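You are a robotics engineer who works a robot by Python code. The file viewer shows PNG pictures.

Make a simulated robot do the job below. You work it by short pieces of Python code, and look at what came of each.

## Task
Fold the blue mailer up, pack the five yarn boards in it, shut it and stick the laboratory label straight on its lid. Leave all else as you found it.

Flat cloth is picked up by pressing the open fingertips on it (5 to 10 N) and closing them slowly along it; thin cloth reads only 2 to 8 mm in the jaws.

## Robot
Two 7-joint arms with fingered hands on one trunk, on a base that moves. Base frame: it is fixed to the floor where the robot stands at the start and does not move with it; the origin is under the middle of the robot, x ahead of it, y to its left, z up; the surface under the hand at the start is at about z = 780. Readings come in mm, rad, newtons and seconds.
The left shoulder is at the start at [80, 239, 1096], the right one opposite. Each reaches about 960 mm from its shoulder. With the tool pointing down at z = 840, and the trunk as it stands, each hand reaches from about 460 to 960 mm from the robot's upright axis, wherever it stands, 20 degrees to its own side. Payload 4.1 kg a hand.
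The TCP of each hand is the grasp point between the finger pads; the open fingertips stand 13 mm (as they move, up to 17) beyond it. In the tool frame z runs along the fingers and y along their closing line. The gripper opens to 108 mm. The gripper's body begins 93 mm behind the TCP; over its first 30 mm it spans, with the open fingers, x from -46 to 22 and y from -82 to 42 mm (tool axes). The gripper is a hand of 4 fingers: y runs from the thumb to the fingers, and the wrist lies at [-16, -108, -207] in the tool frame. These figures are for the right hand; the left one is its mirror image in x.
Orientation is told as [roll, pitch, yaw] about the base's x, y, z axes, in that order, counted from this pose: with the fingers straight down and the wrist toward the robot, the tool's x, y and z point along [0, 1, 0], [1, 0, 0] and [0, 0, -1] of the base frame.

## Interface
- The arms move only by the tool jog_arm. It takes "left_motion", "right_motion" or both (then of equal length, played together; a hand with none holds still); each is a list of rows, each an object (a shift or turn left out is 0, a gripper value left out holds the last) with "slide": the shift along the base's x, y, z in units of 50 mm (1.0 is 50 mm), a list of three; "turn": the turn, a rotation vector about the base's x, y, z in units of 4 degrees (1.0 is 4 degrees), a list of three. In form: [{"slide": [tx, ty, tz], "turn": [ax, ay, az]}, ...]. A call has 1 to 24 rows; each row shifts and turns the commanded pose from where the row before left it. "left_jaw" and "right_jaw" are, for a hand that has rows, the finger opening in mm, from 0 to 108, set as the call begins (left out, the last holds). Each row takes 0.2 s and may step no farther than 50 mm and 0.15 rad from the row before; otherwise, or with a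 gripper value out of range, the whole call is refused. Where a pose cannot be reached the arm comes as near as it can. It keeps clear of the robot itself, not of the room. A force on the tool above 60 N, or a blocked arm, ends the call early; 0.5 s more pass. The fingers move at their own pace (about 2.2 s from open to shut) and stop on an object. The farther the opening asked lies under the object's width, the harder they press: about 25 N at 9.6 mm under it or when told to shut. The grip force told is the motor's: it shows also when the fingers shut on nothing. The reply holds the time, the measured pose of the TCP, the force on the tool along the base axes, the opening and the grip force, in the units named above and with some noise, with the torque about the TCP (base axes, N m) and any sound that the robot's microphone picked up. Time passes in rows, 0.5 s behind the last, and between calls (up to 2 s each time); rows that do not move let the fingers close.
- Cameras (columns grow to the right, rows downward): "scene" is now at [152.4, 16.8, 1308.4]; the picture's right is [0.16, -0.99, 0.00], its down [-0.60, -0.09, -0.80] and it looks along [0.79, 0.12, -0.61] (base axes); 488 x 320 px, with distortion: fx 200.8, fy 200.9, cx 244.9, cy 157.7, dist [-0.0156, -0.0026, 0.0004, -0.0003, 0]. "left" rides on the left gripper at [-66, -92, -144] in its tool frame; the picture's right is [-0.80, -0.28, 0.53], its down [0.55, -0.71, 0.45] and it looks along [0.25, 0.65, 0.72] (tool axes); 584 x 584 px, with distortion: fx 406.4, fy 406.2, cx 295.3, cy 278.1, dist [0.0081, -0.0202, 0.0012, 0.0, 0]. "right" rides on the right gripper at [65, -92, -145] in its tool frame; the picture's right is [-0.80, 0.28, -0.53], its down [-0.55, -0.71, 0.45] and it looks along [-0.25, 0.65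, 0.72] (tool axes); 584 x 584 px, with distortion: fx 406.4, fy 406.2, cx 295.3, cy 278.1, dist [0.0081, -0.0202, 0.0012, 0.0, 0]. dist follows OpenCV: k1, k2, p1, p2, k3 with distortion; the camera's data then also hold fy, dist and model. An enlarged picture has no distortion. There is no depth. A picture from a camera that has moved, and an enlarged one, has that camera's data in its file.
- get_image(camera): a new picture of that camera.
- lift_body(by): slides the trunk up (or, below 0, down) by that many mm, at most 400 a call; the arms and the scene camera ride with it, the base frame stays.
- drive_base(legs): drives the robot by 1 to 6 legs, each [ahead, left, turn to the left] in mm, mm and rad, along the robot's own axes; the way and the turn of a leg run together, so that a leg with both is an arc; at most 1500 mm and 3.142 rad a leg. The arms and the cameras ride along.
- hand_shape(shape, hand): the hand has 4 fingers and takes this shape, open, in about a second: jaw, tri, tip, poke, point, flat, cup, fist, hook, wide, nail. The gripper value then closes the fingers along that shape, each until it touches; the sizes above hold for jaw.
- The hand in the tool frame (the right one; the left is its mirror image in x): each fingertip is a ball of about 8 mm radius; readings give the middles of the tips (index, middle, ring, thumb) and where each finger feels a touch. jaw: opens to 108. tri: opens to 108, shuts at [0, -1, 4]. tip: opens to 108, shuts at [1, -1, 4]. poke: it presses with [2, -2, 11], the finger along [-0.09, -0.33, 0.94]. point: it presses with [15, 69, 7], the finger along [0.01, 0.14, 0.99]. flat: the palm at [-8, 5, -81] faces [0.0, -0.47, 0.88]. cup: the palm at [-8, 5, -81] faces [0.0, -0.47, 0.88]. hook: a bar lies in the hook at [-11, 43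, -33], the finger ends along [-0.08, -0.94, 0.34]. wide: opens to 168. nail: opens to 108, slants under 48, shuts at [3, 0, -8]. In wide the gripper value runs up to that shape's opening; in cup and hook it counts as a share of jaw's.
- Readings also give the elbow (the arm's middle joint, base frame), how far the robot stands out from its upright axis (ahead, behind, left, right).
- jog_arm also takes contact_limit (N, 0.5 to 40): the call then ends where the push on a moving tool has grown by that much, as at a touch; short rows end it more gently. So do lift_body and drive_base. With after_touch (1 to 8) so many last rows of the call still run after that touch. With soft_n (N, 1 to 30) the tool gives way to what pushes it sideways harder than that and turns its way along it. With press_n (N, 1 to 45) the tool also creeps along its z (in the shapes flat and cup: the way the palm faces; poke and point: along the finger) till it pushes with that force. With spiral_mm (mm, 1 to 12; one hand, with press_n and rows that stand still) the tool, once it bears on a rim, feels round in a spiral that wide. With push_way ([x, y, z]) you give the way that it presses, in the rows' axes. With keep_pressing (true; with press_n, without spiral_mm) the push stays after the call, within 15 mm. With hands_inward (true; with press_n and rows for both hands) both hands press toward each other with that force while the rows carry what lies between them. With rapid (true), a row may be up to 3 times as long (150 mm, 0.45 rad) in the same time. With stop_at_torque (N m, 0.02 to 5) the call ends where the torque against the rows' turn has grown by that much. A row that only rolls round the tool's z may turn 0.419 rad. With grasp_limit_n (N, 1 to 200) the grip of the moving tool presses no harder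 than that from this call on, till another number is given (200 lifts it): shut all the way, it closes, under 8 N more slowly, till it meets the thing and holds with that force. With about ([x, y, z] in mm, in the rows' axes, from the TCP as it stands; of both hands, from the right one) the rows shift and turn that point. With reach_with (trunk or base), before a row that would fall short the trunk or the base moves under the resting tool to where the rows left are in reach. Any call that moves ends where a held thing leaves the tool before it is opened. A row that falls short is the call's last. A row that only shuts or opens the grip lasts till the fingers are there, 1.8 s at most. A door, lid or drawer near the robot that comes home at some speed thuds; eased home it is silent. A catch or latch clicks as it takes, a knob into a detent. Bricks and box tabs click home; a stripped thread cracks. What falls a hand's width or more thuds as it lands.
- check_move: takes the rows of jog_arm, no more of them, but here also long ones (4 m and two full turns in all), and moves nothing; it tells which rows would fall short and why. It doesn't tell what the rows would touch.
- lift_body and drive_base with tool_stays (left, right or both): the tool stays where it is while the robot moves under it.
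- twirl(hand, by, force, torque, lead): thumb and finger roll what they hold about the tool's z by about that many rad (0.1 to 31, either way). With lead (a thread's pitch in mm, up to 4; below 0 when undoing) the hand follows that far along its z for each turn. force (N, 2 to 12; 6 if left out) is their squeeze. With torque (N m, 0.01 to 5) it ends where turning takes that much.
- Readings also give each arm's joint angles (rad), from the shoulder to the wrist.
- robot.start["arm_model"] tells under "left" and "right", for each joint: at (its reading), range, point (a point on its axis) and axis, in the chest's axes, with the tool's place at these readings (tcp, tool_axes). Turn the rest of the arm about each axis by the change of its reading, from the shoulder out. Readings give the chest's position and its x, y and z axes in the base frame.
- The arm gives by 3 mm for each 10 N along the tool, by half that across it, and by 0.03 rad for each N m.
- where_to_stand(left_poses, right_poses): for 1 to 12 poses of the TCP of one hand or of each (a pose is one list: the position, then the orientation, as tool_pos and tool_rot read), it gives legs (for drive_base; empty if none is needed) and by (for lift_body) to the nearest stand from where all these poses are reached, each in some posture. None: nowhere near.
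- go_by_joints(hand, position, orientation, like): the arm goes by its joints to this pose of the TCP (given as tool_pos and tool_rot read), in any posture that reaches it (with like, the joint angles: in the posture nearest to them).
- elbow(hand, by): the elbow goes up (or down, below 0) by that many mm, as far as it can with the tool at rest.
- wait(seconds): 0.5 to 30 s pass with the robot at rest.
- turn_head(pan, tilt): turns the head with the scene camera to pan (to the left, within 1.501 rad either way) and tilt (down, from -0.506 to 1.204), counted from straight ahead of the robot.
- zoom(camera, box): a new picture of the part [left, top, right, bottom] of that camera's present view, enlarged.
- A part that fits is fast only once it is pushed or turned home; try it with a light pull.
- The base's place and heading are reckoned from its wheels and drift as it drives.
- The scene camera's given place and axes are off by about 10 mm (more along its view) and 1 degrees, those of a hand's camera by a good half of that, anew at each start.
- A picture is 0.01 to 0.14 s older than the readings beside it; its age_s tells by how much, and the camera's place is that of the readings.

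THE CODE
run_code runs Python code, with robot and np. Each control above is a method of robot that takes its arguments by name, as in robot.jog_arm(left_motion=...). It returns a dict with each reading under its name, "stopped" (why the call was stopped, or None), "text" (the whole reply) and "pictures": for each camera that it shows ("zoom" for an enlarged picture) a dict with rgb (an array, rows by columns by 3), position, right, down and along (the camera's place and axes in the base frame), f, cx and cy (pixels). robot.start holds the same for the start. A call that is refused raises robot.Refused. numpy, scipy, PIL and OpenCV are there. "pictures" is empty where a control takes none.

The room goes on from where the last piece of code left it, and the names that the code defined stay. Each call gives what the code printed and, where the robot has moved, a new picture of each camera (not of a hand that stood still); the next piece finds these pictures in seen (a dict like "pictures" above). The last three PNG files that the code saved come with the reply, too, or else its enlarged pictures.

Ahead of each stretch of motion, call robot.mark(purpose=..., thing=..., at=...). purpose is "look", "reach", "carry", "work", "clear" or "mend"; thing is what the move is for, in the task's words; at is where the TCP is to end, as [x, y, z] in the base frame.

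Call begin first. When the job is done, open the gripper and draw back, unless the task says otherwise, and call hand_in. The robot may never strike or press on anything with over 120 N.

Request:
begin()

```text
The code runs in /workdir/runs/start0.
clock: 0.0
left_tool_pos: [530.6, 416.2, 1032.6]
left_tool_rot: [-0.003, 0.001, 0.0]
left_ft_force: [0.3, -0.4, -1.9]
left_ft_torque: [0.0, -0.01, 0.0]
left_width: 107.8
left_grasp_force: 0.0
left_shape: jaw
left_fingertips: [[-9.0, 60.4, 3.5], [9.3, 62.0, 3.6], [27.4, 62.6, -0.1], [7.0, -61.4, 1.6]]
left_joint angles: [0.466, 1.354, 0.08, 2.288, 1.286, -1.653, 0.803]
left_elbow: [189.1, 604.7, 1046.8]
right_tool_pos: [554.7, -88.5, 1029.0]
right_tool_rot: [-0.003, 0.003, 0.0]
right_ft_force: [-0.7, 0.3, -0.1]
right_ft_torque: [0.0, 0.02, 0.01]
right_width: 107.7
right_grasp_force: 0.0
right_shape: jaw
right_fingertips: [[9.4, 60.7, 3.9], [-10.4, 61.3, 4.0], [-28.0, 61.9, 0.6], [-6.4, -61.0, 1.8]]
right_joint angles: [1.529, 0.946, -0.944, 1.983, -1.927, 1.689, -1.854]
right_elbow: [411.4, -432.4, 1179.2]
trunk travel left (down, up): [-600.0, 340.0]
robot x, y, heading: [-2.2, 1.0, 0.001]
stands out: [637.0, 289.0, 685.0, 504.0]
chest position: [4.5, 2.6, 1093.2]
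chest axes: [[1.0, 0.0, -0.0036], [0.0, 1.0, -0.0011], [0.0036, 0.0011, 1.0]]
head pan, tilt: [0.155, 0.648]
at 0 s; pictures: scene, right, left
```

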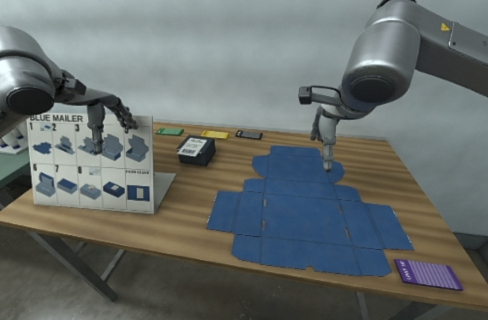

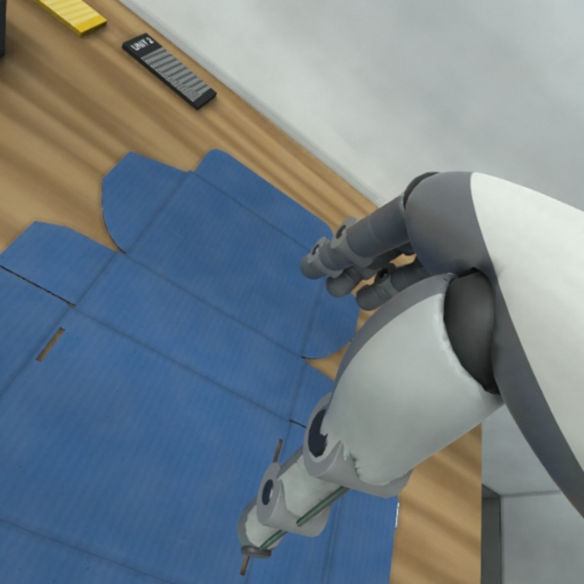

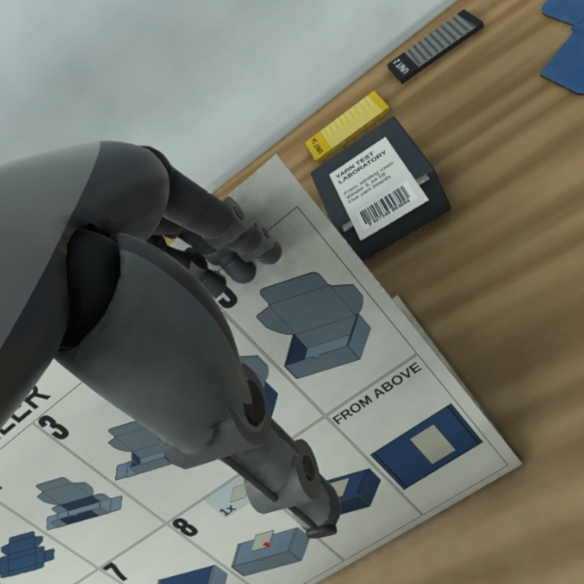

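```python
from PIL import Image
import cv2, os
print(os.getcwd())
s=robot.start
print(s.keys())
for k,v in s['pictures'].items():
    print(k,{a:(b if a!='rgb' else b.shape) for a,b in v.items()})
print(s['arm_model'])
def sv(p,name):
    Image.fromarray(np.asarray(p['rgb']).astype(np.uint8)).save(name)
z1=robot.zoom(camera='scene',box=[20,105,180,220]); sv(z1['pictures']['zoom'],'z1.png')
print({a:(b if a!='rgb' else b.shape) for a,b in z1['pictures']['zoom'].items()})
z2=robot.zoom(camera='scene',box=[190,130,480,310]); sv(z2['pictures']['zoom'],'z2.png')
z3=robot.zoom(camera='scene',box=[140,110,280,180]); sv(z3['pictures']['zoom'],'z3.png')
```

```text
/workdir/runs/start0
dict_keys(['stopped', 'text', 'clock', 'left_tool_pos', 'left_tool_rot', 'left_ft_force', 'left_ft_torque', 'left_width', 'left_grasp_force', 'left_shape', 'left_fingertips', 'left_joint angles', 'left_elbow', 'right_tool_pos', 'right_tool_rot', 'right_ft_force', 'right_ft_torque', 'right_width', 'right_grasp_force', 'right_shape', 'right_fingertips', 'right_joint angles', 'right_elbow', 'trunk travel left (down, up)', 'robot x, y, heading', 'stands out', 'chest position', 'chest axes', 'head pan, tilt', 'pictures', 'arm_model'])
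scene {'position': array([ 152.4,   16.8, 1308.4]), 'right': array([ 1.551e-01, -9.879e-01,  6.000e-04]), 'down': array([-0.5988, -0.0945, -0.7953]), 'along': array([ 0.7857,  0.123 , -0.6062]), 'f': 200.8, 'cx': 244.9, 'cy': 157.7, 'fy': 200.9, 'dist': array([-0.0156, -0.0026,  0.0004, -0.0003,  0.    ]), 'model': 'radial', 'age_s': 0.025, 'rgb': (320, 488, 3)}
right {'position': array([ 463.6,  -22.9, 1172.8]), 'right': array([ 0.2829, -0.7972,  0.5334]), 'down': array([-0.7067, -0.5492, -0.446 ]), 'along': array([ 0.6485, -0.2508, -0.7187]), 'f': 406.4, 'cx': 295.3, 'cy': 278.1, 'fy': 406.2, 'dist': array([ 0.0081, -0.0202,  0.0012,  0.    ,  0.    ]), 'model': 'radial', 'age_s': 0.044, 'rgb': (584, 584, 3)}
left {'position': array([ 438.6,  351.3, 1180.1]), 'right': array([-0.2839, -0.7985, -0.5308]), 'down': array([-0.7057,  0.5489, -0.4482]), 'along': array([ 0.6492,  0.2474, -0.7193]), 'f': 406.4, 'cx': 295.3, 'cy': 278.1, 'fy': 406.2, 'dist': array([ 0.0081, -0.0202,  0.0012,  0.    ,  0.    ]), 'model': 'radial', 'age_s': 0.042, 'rgb': (584, 584, 3)}
{'left': {'at': [0.46583, 1.3549, 0.08011, 2.28813, 1.28683, -1.65352, 0.80285], 'range': [[-1.15192, 2.96706], [-0.40143, 2.56563], [-2.56563, 2.56563], [0.03491, 2.51327], [-2.86234, 2.86234], [-2.00713, 2.00713], [-3.00197, 3.00197]], 'point': [[66.0, 164.4, 0.7], [75.8, 237.3, 3.1], [101.3, 347.8, -15.6], [187.9, 601.8, -43.2], [263.8, 546.5, 14.5], [413.3, 430.7, 151.9], [446.7, 430.7, 108.2]], 'axis': [[0.0011, -0.955, -0.2966], [0.8919, -0.1332, 0.4323], [-0.2222, -0.9614, 0.1622], [0.464, -0.2506, -0.8497], [-0.5, 0.7176, -0.4847], [-0.5719, -0.694, -0.4374], [-0.6068, -0.001, 0.7949]], 'slides': [False, False, False, False, False, False, False], 'tcp': [522.9, 414.7, -54.4], 'tool_axes': [[0.0002, 1.0, 0.0014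], [1.0, -0.0002, 0.0062], [0.0062, 0.0014, -1.0]]}, 'right': {'at': [1.52891, 0.94667, -0.94387, 1.98287, -1.92772, 1.68913, -1.85424], 'range': [[-1.15192, 2.96706], [-0.40143, 2.56563], [-2.56563, 2.56563], [0.03491, 2.51327], [-2.86234, 2.86234], [-2.00713, 2.00713], [-3.00197, 3.00197]], 'point': [[66.0, -166.9, 0.4], [87.7, -234.4, 20.3], [179.2, -301.6, 37.3], [408.9, -433.9, 88.2], [454.1, -340.2, 124.7], [437.8, -108.0, 145.9], [471.2, -107.9, 102.2]], 'axis': [[-0.0011, -0.9557, 0.2944], [-0.0384, -0.2942, -0.955], [0.7968, -0.5857, 0.1484], [-0.3226, -0.2049, 0.9241], [0.149, 0.9531, 0.2633], [-0.7631, 0.2802, -0.5824], [0.6069, 0.0009, -0.7948]], 'slides': [False, False, False, False, False, False, False], 'tcp': [547.3, -91.5, -60.4], 'tool_axes': [[-0.0002, 1.0, 0.001], [1.0, 0.0002, 0.0063], [0.0063, 0.001, -1.0]]}}
{'position': array([ 152.4,   16.8, 1308.4]), 'right': array([ 1.551e-01, -9.879e-01,  6.000e-04]), 'down': array([-0.5988, -0.0945, -0.7953]), 'along': array([ 0.7857,  0.123 , -0.6062]), 'f': 546.0, 'cx': 646.3, 'cy': 147.3, 'age_s': 0.025, 'rgb': (321, 488, 3)}
at 0 s; pictures: z1.png, z2.png, z3.png
```

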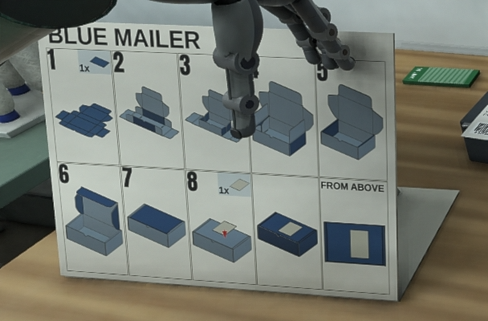

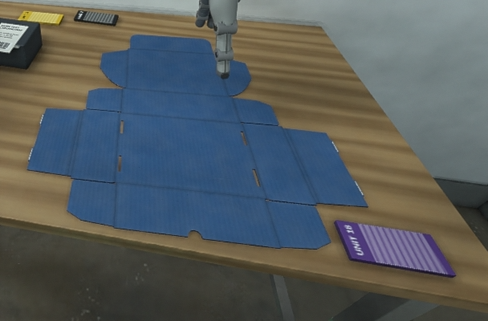

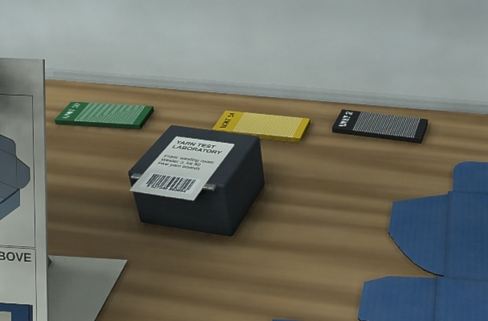

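```python
def zz(cam,box,name,scale=2):
    z=robot.zoom(camera=cam,box=box)['pictures']['zoom']
    im=Image.fromarray(np.asarray(z['rgb']).astype(np.uint8))
    if scale!=1: im=im.resize((int(im.width*scale),int(im.height*scale)),Image.LANCZOS)
    im.save(name); return z
zz('scene',[25,115,107,169],'z1.png')
zz('scene',[78,115,160,169],'z2.png')
zz('scene',[28,160,110,214],'z3.png')
```

```text
at 0 s; pictures: z1.png, z2.png, z3.png
```

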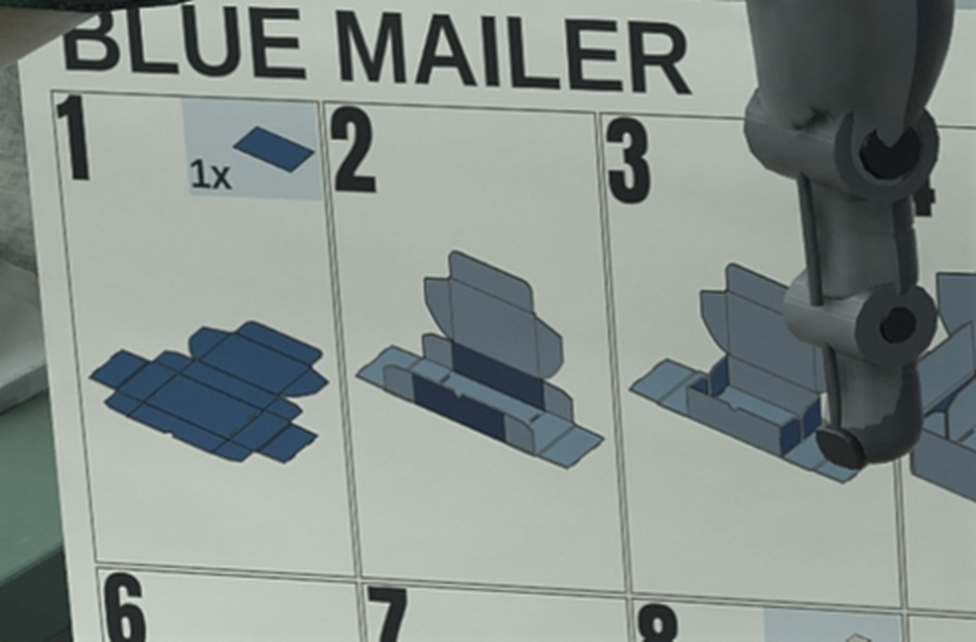

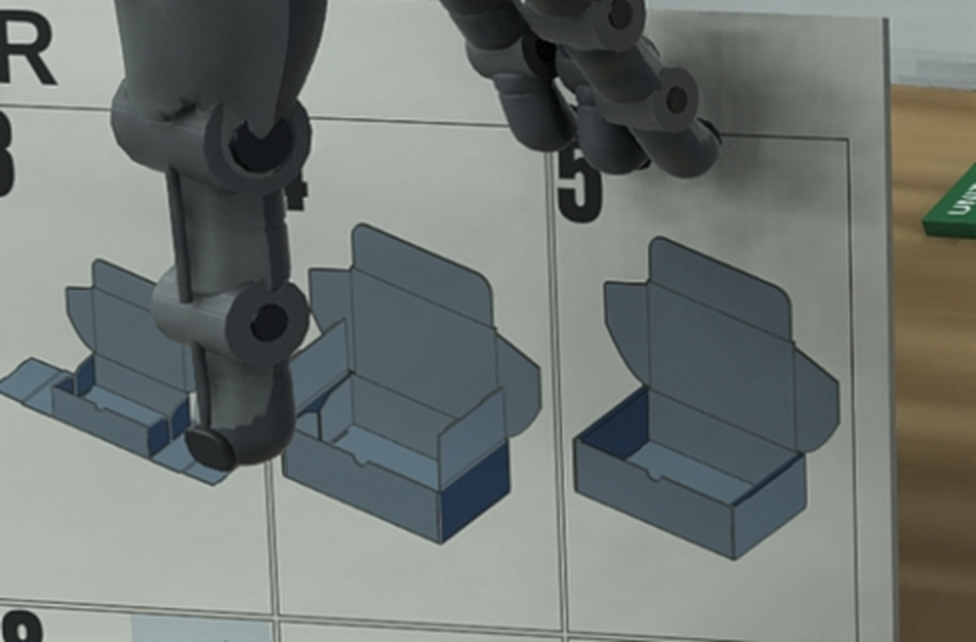

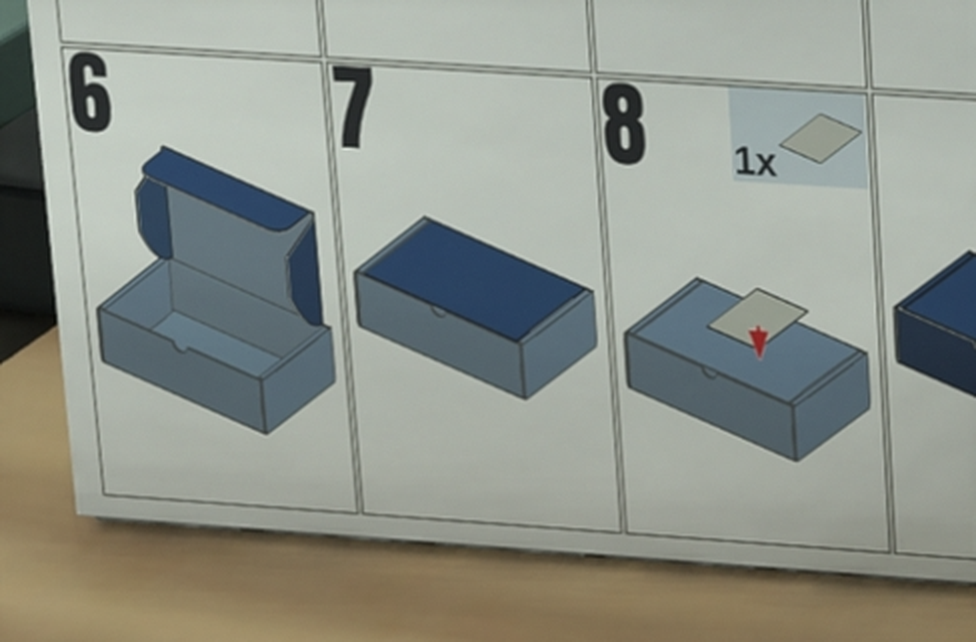

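```python
zz('left',[230,240,530,540],'z1.png',1.5)
zz('left',[0,384,200,584],'z2.png',1.5)
zz('left',[290,100,470,280],'z3.png',1.5)
```

```text
at 0 s; pictures: z1.png, z2.png, z3.png
```

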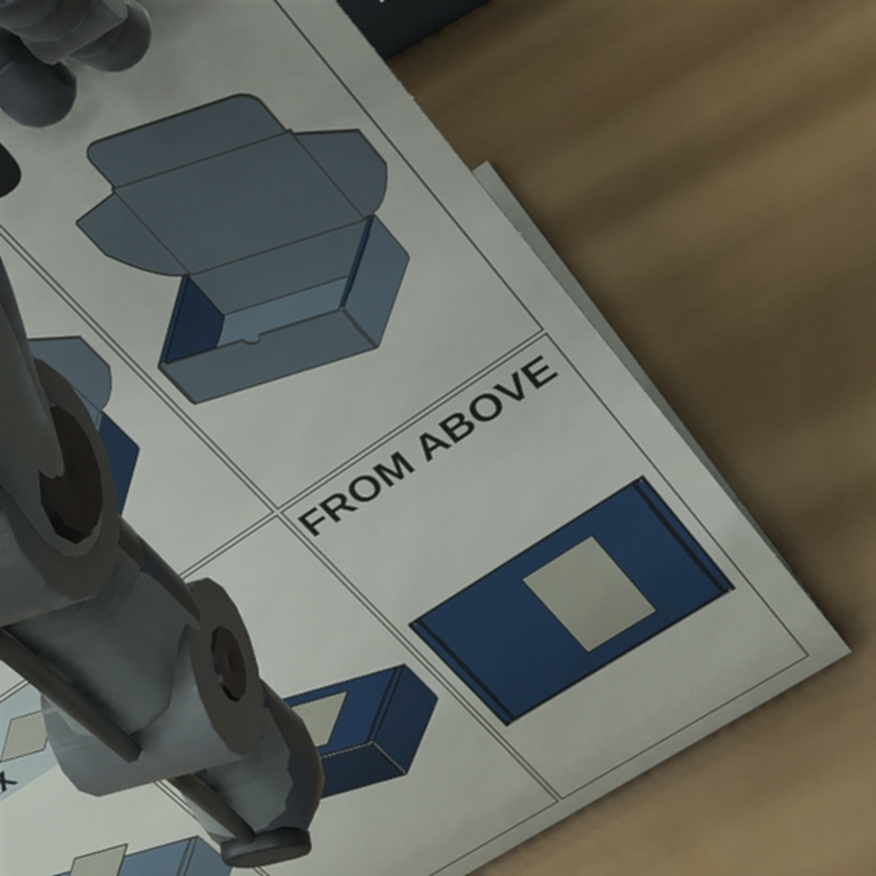

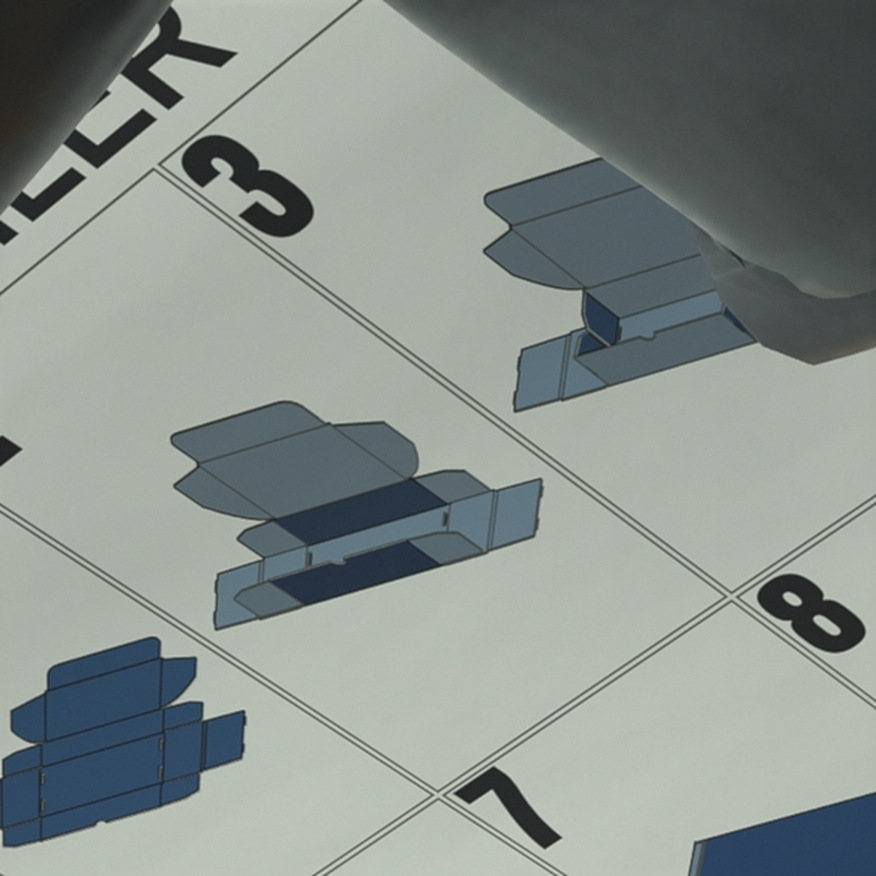

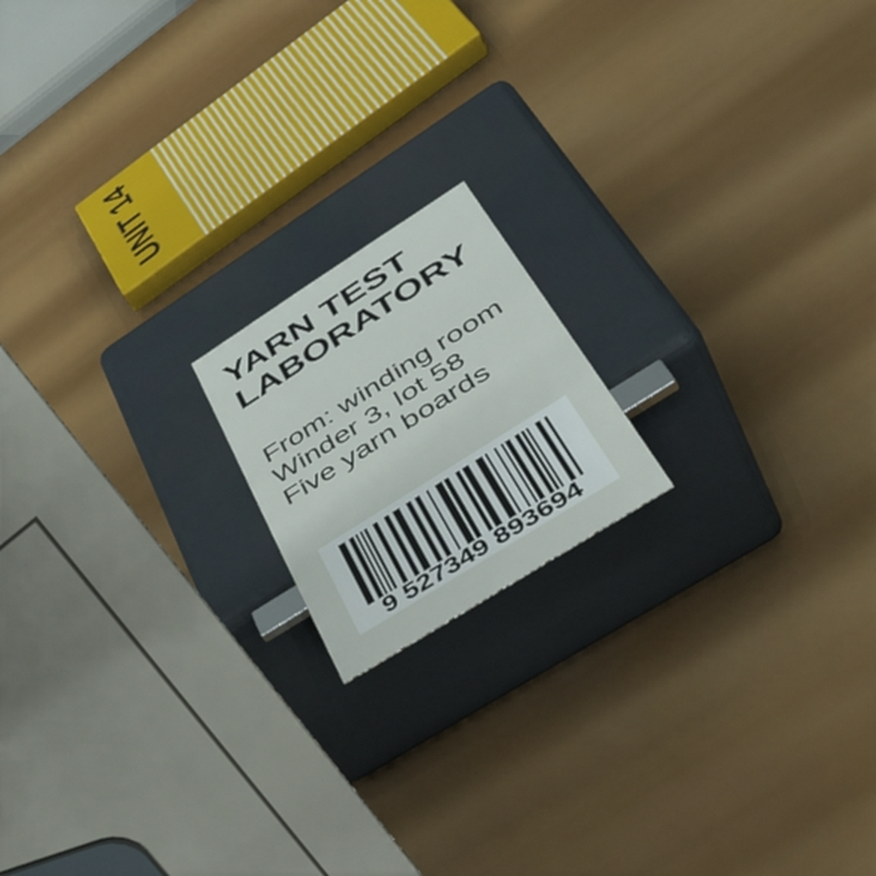

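```python
def campose(p):
    return np.array(p['position'],float),np.array([p['right'],p['down'],p['along']],float)
def proj(p,P):
    C,R=campose(p); P=np.atleast_2d(np.asarray(P,float))
    q=(P-C)@R.T
    x=q[:,0]/q[:,2]; y=q[:,1]/q[:,2]
    if 'dist' in p and p['dist'] is not None:
        k1,k2,p1,p2,k3=p['dist']; r2=x*x+y*y; rad=1+k1*r2+k2*r2*r2+k3*r2**3
        x,y=x*rad+2*p1*x*y+p2*(r2+2*x*x), y*rad+p1*(r2+2*y*y)+2*p2*x*y
    uv=np.c_[p['f']*x+p['cx'],p.get('fy',p['f'])*y+p['cy']]
    uv[q[:,2]<=1]=-1e4
    return uv
def ray(p,u,v):
    C,R=campose(p)
    xd=(u-p['cx'])/p['f']; yd=(v-p['cy'])/p.get('fy',p['f']); x,y=xd,yd
    if 'dist' in p and p['dist'] is not None:
        k1,k2,p1,p2,k3=p['dist']
        for _ in range(20):
            r2=x*x+y*y; rad=1+k1*r2+k2*r2*r2+k3*r2**3
            x=(xd-(2*p1*x*y+p2*(r2+2*x*x)))/rad; y=(yd-(p1*(r2+2*y*y)+2*p2*x*y))/rad
    d=np.array([x,y,1.])@R
    return C,d/np.linalg.norm(d)
def onz(p,u,v,z):
    C,d=ray(p,u,v); return C+d*(z-C[2])/d[2]
def tri(obs):
    A=np.zeros((3,3));b=np.zeros(3)
    for p,u,v in obs:
        C,d=ray(p,u,v); M=np.eye(3)-np.outer(d,d); A+=M;b+=M@C
    X=np.linalg.solve(A,b)
    return X,[np.linalg.norm(np.cross(X-ray(p,u,v)[0],ray(p,u,v)[1])) for p,u,v in obs]
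def ortho(ps,x0,x1,y0,y1,z,res=1.0,grid=50):
    # picture up = +x, picture left = +y
    if not isinstance(ps,list): ps=[ps]
    xs=np.arange(x1,x0,-res); ys=np.arange(y1,y0,-res)
    X,Y=np.meshgrid(xs,ys,indexing='ij')
    P=np.c_[X.ravel(),Y.ravel(),np.full(X.size,z)]
    out=np.zeros(X.shape+(3,),np.uint8)
    for p in ps:
        uv=proj(p,P).astype(np.float32); rgb=np.asarray(p['rgb']).astype(np.uint8)
        mx=uv[:,0].reshape(X.shape); my=uv[:,1].reshape(X.shape)
        im=cv2.remap(rgb,mx,my,cv2.INTER_CUBIC)
        m=(mx>=0)&(mx<=rgb.shape[1]-1)&(my>=0)&(my<=rgb.shape[0]-1)
        out[m]=im[m]
    if grid:
        ov=out.copy()
        for x in np.arange(np.ceil(x0/grid)*grid,x1,grid):
            r=int(round((x1-x)/res)); cv2.line(ov,(0,r),(out.shape[1],r),(255,255,255),1)
        for y in np.arange(np.ceil(y0/grid)*grid,y1,grid):
            c=int(round((y1-y)/res)); cv2.line(ov,(c,0),(c,out.shape[0]),(255,255,255),1)
        out=cv2.addWeighted(out,0.75,ov,0.25,0)
        for x in np.arange(np.ceil(x0/grid)*grid,x1,grid):
            r=int(round((x1-x)/res)); cv2.putText(out,str(int(x)),(2,r-2),0,0.4,(255,255,0),1)
        for y in np.arange(np.ceil(y0/grid)*grid,y1,grid):
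            c=int(round((y1-y)/res)); cv2.putText(out,str(int(y)),(c+2,12),0,0.4,(255,255,0),1)
    return out
def tiles(cam,box,w,h):
    ps=[]
    l,t,r,b=box
    nx=max(1,int(np.ceil((r-l-w)/(w*0.9)))+1); ny=max(1,int(np.ceil((b-t-h)/(h*0.9)))+1)
    for v in np.linspace(t,b-h,ny):
        for u in np.linspace(l,r-w,nx):
            ps.append(robot.zoom(camera=cam,box=[int(u),int(v),int(u+w),int(v+h)])['pictures']['zoom'])
    return ps
S0=tiles('scene',[130,110,487,310],110,72)
print(len(S0))
R0=tiles('right',[0,0,583,583],300,300)
P0=dict(s['pictures'])
Image.fromarray(ortho([P0['scene']]+S0,300,1200,-560,620,780,1.0)).save('o1.png')
Image.fromarray(ortho([P0['right']]+R0,300,1200,-560,620,780,1.0)).save('o2.png')
Image.fromarray(ortho([P0['left']],300,1200,-560,620,780,1.0)).save('o3.png')
```

```text
12
at 0 s; pictures: o1.png, o2.png, o3.png
```

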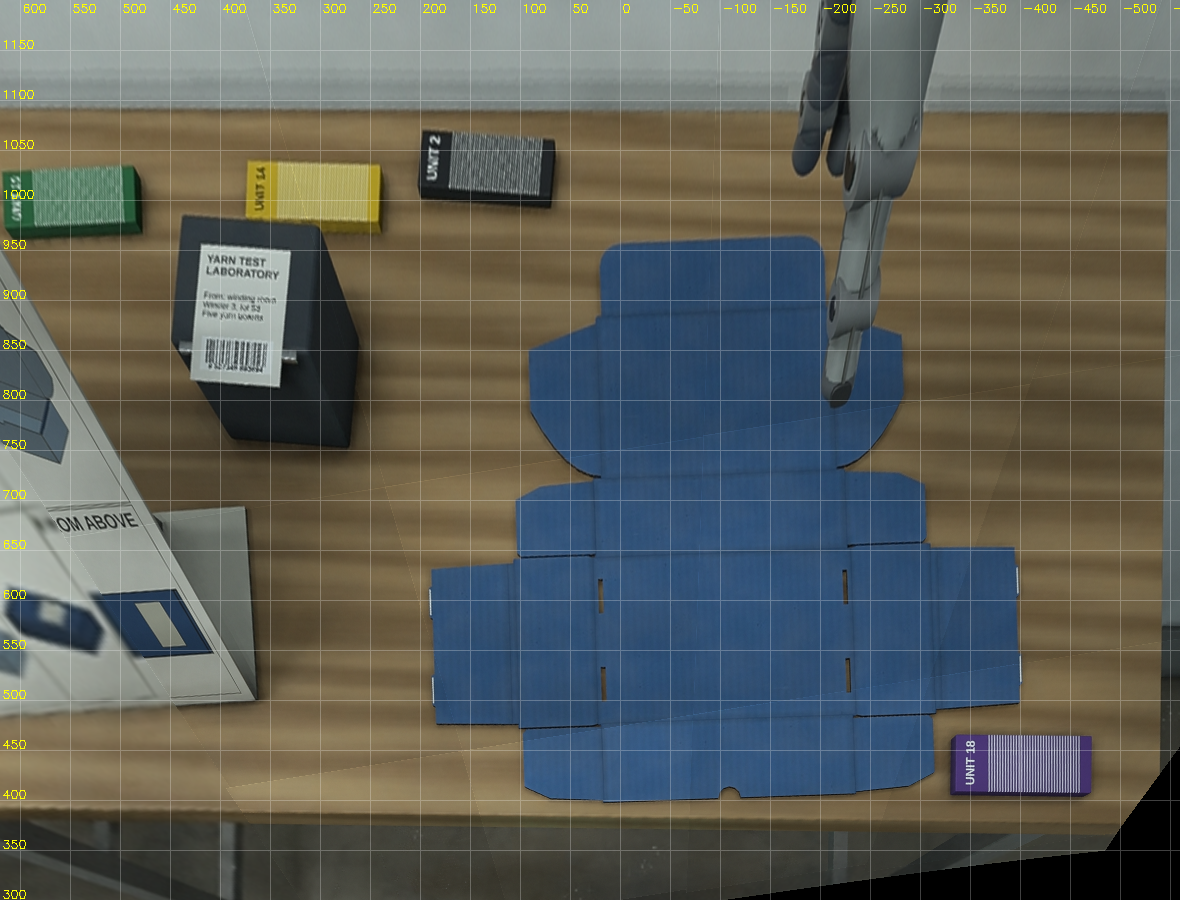

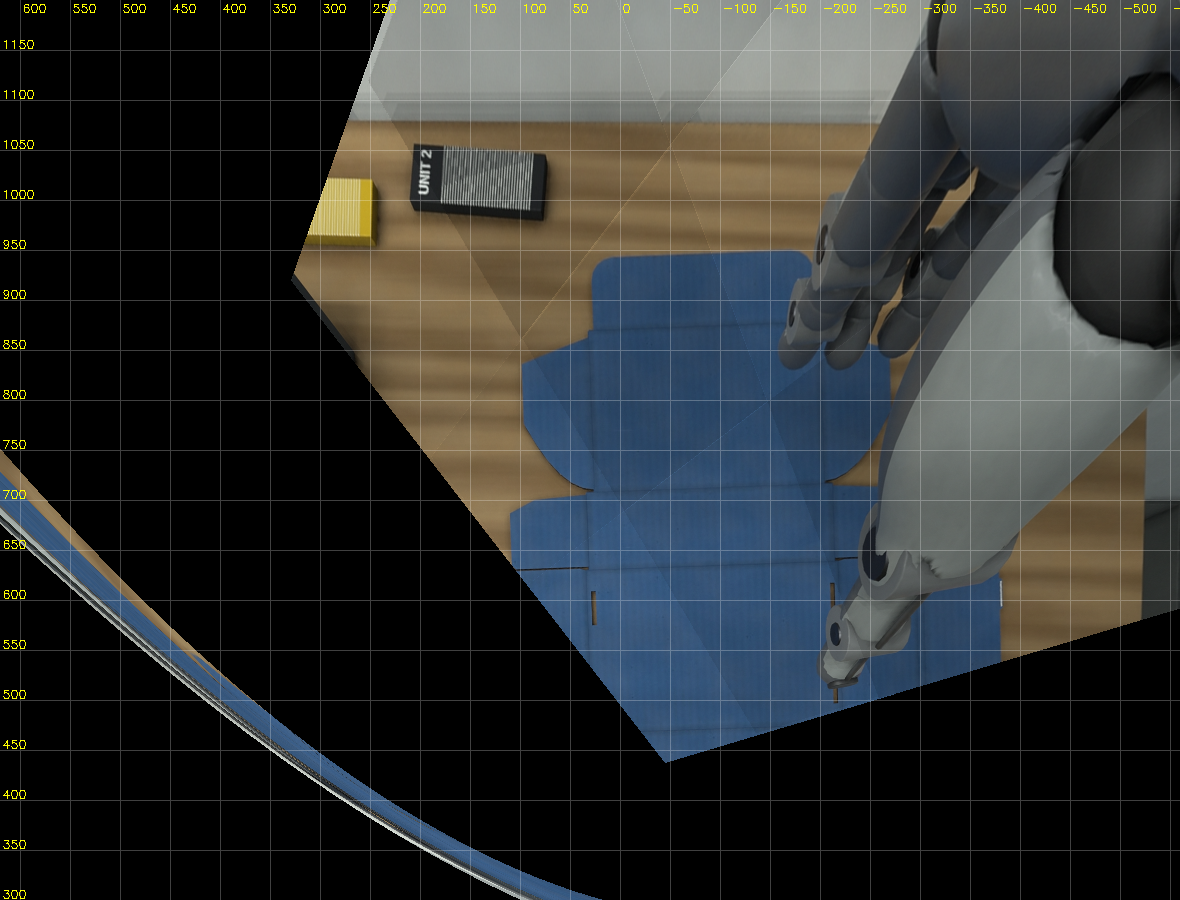

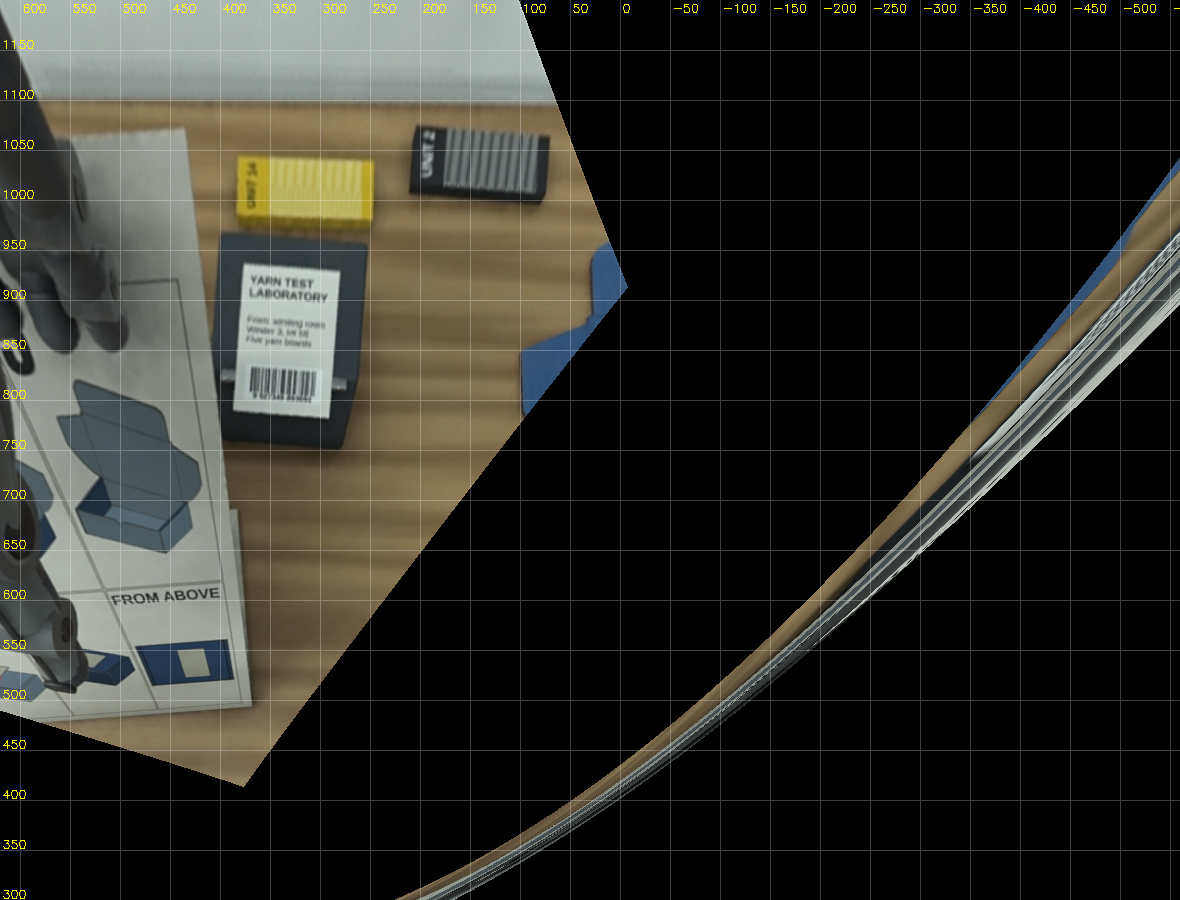

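```python
zz('left',[130,170,260,300],'z1.png',1.5)
zz('scene',[0,90,170,230],'z2.png',2)
zz('scene',[380,230,488,310],'z3.png',2)
```

```text
at 0 s; pictures: z1.png, z2.png, z3.png
```

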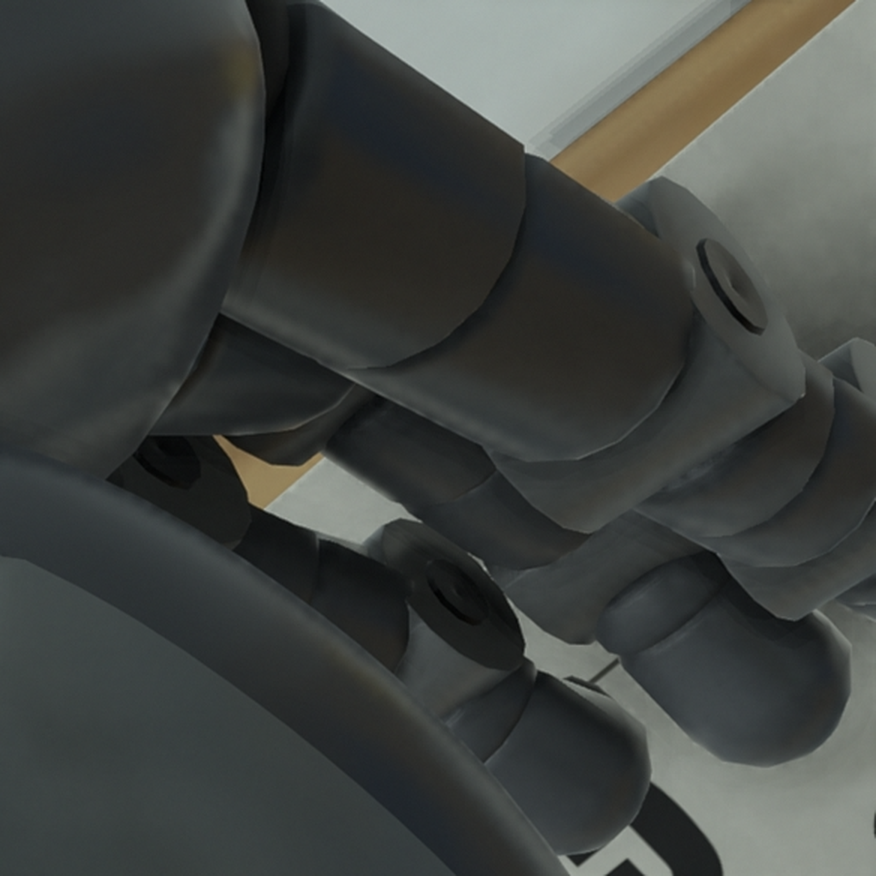

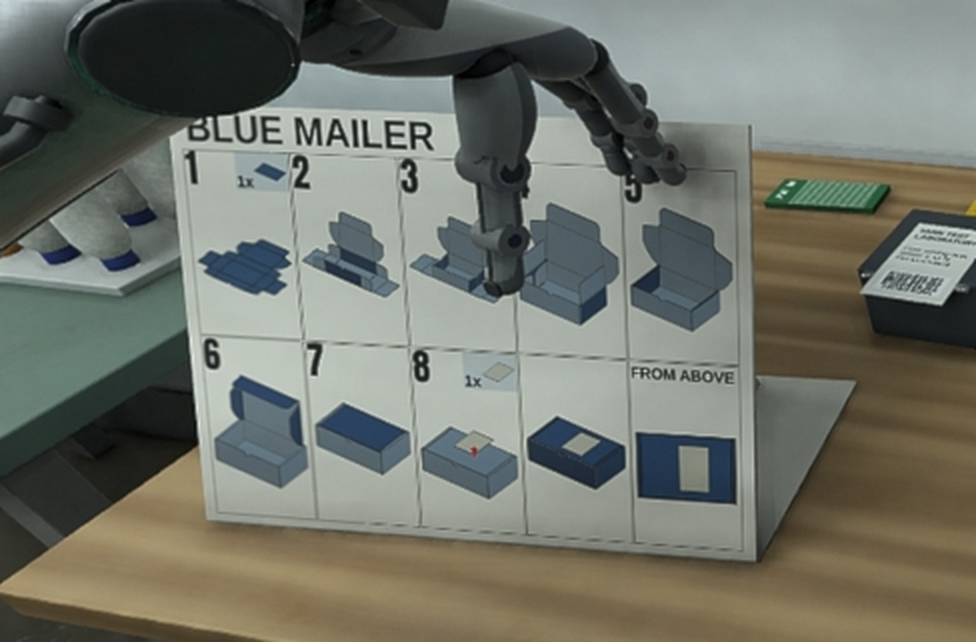

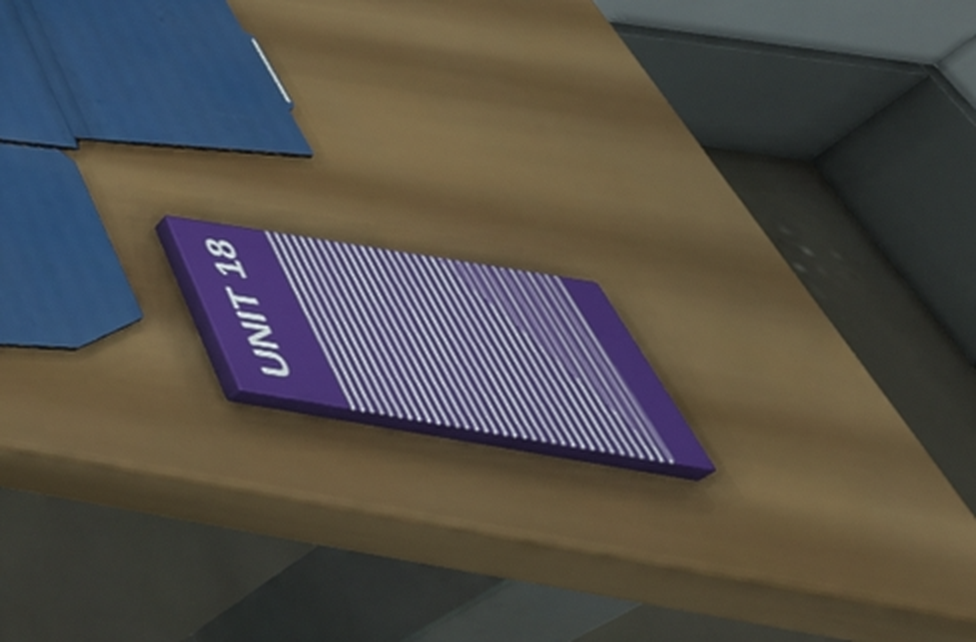

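```python
zz('scene',[280,80,400,180],'z1.png',2)
zz('right',[200,460,320,580],'z2.png',1.5)
zz('right',[285,200,425,340],'z3.png',1.5)
print(s['text'])
```

```text
clock: 0.0
left_tool_pos: [530.6, 416.2, 1032.6]
left_tool_rot: [-0.003, 0.001, 0.0]
left_ft_force: [0.3, -0.4, -1.9]
left_ft_torque: [0.0, -0.01, 0.0]
left_width: 107.8
left_grasp_force: 0.0
left_shape: jaw
left_fingertips: [[-9.0, 60.4, 3.5], [9.3, 62.0, 3.6], [27.4, 62.6, -0.1], [7.0, -61.4, 1.6]]
left_joint angles: [0.466, 1.354, 0.08, 2.288, 1.286, -1.653, 0.803]
left_elbow: [189.1, 604.7, 1046.8]
right_tool_pos: [554.7, -88.5, 1029.0]
right_tool_rot: [-0.003, 0.003, 0.0]
right_ft_force: [-0.7, 0.3, -0.1]
right_ft_torque: [0.0, 0.02, 0.01]
right_width: 107.7
right_grasp_force: 0.0
right_shape: jaw
right_fingertips: [[9.4, 60.7, 3.9], [-10.4, 61.3, 4.0], [-28.0, 61.9, 0.6], [-6.4, -61.0, 1.8]]
right_joint angles: [1.529, 0.946, -0.944, 1.983, -1.927, 1.689, -1.854]
right_elbow: [411.4, -432.4, 1179.2]
trunk travel left (down, up): [-600.0, 340.0]
robot x, y, heading: [-2.2, 1.0, 0.001]
stands out: [637.0, 289.0, 685.0, 504.0]
chest position: [4.5, 2.6, 1093.2]
chest axes: [[1.0, 0.0, -0.0036], [0.0, 1.0, -0.0011], [0.0036, 0.0011, 1.0]]
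head pan, tilt: [0.155, 0.648]
at 0 s; pictures: z1.png, z2.png, z3.png
```

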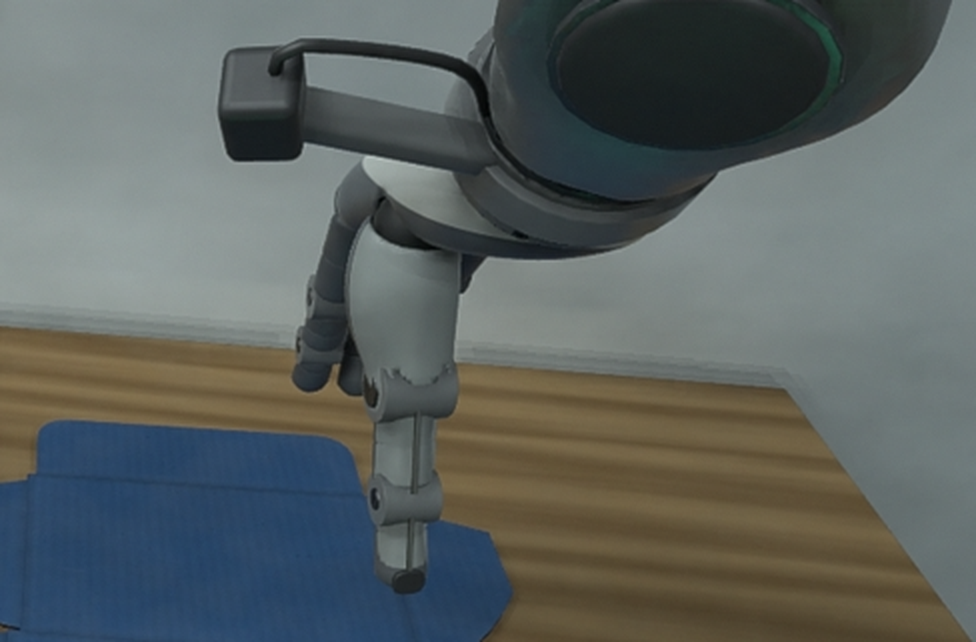

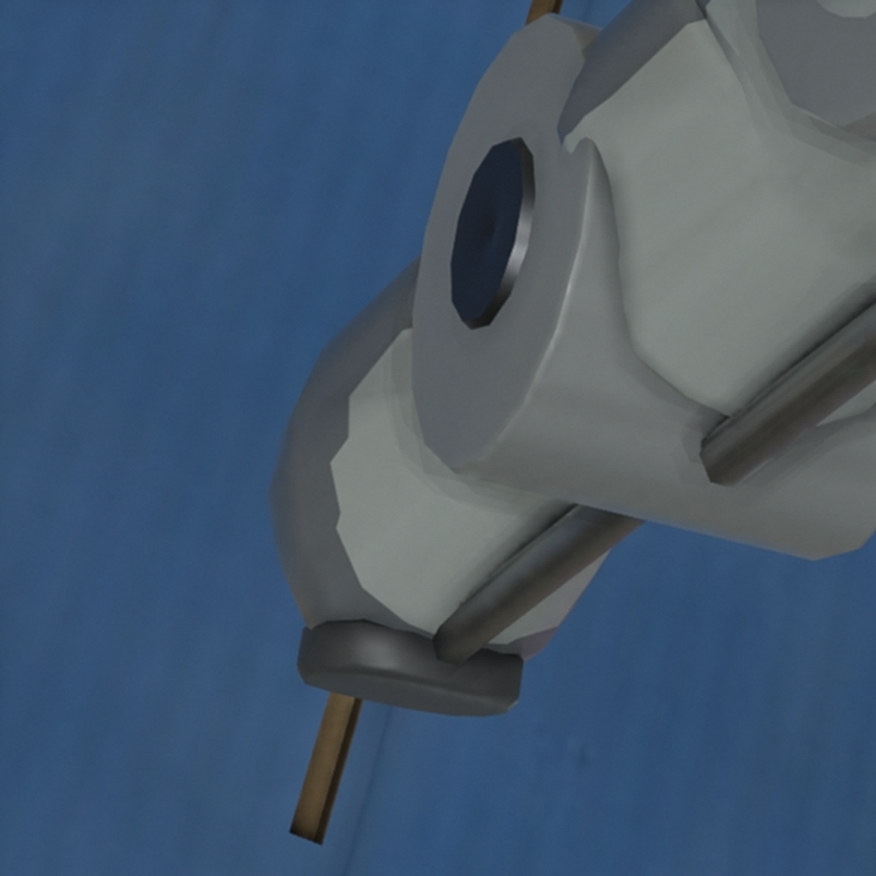

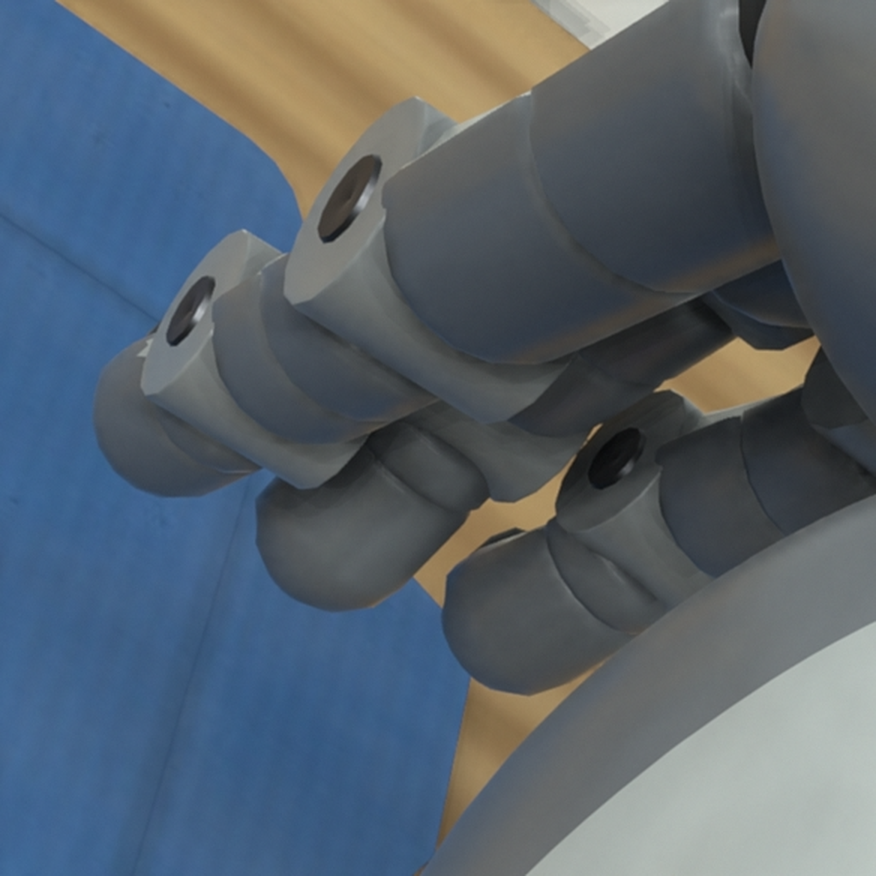

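```python
zz('scene',[200,185,282,239],'z1.png',2)
zz('scene',[225,225,307,279],'z2.png',2)
zz('scene',[340,195,422,249],'z3.png',2)
```

```text
at 0 s; pictures: z1.png, z2.png, z3.png
```

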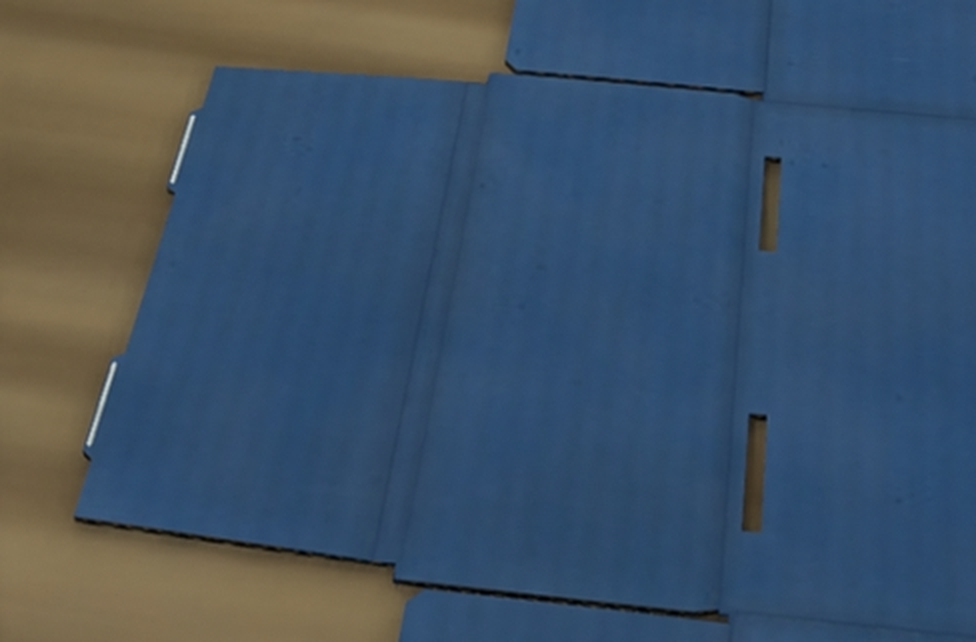

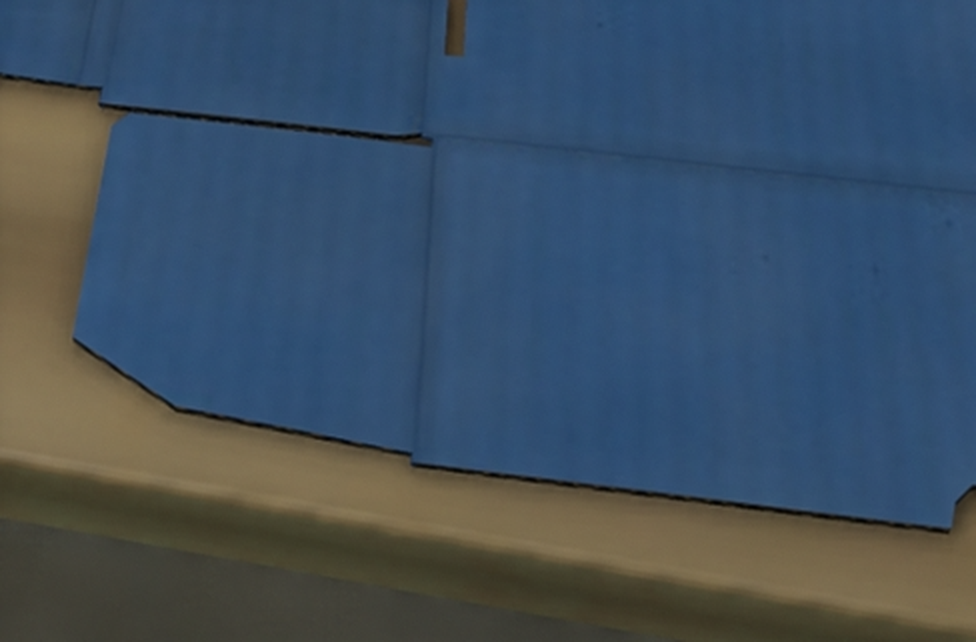

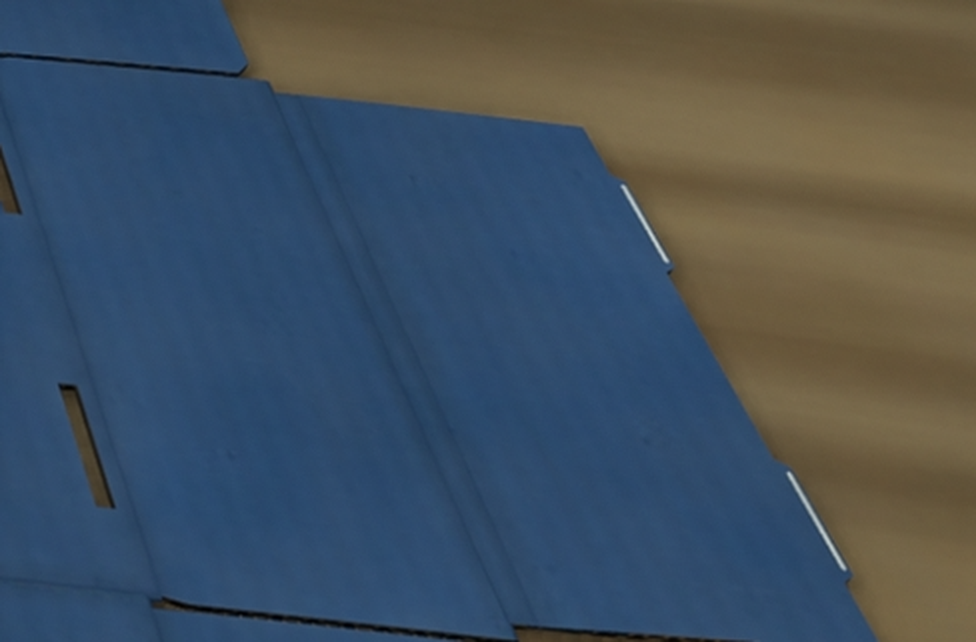

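```python
S1=tiles('scene',[200,135,430,285],82,54)
print(len(S1))
Image.fromarray(ortho(S1,380,740,-120,220,781.5,1/3,grid=20)).save('o1.png')
Image.fromarray(ortho(S1,380,740,-420,-80,781.5,1/3,grid=20)).save('o2.png')
Image.fromarray(ortho(S1,690,990,-310,130,781.5,0.4,grid=20)).save('o3.png')
print(tri([(P0['scene'],153,116.5),(P0['left'],276,155)]))
print(tri([(P0['scene'],153.5,214),(P0['left'],521,463)]))
```

```text
12
(array([ 664.64959305,  381.79793254, 1036.98453922]), [np.float64(0.6966587590646572), np.float64(0.6966587590644259)])
(array([496.99544791, 366.80316392, 780.88499414]), [np.float64(3.1567132903188138), np.float64(3.1567132903188457)])
at 0 s; pictures: o1.png, o2.png, o3.png
```

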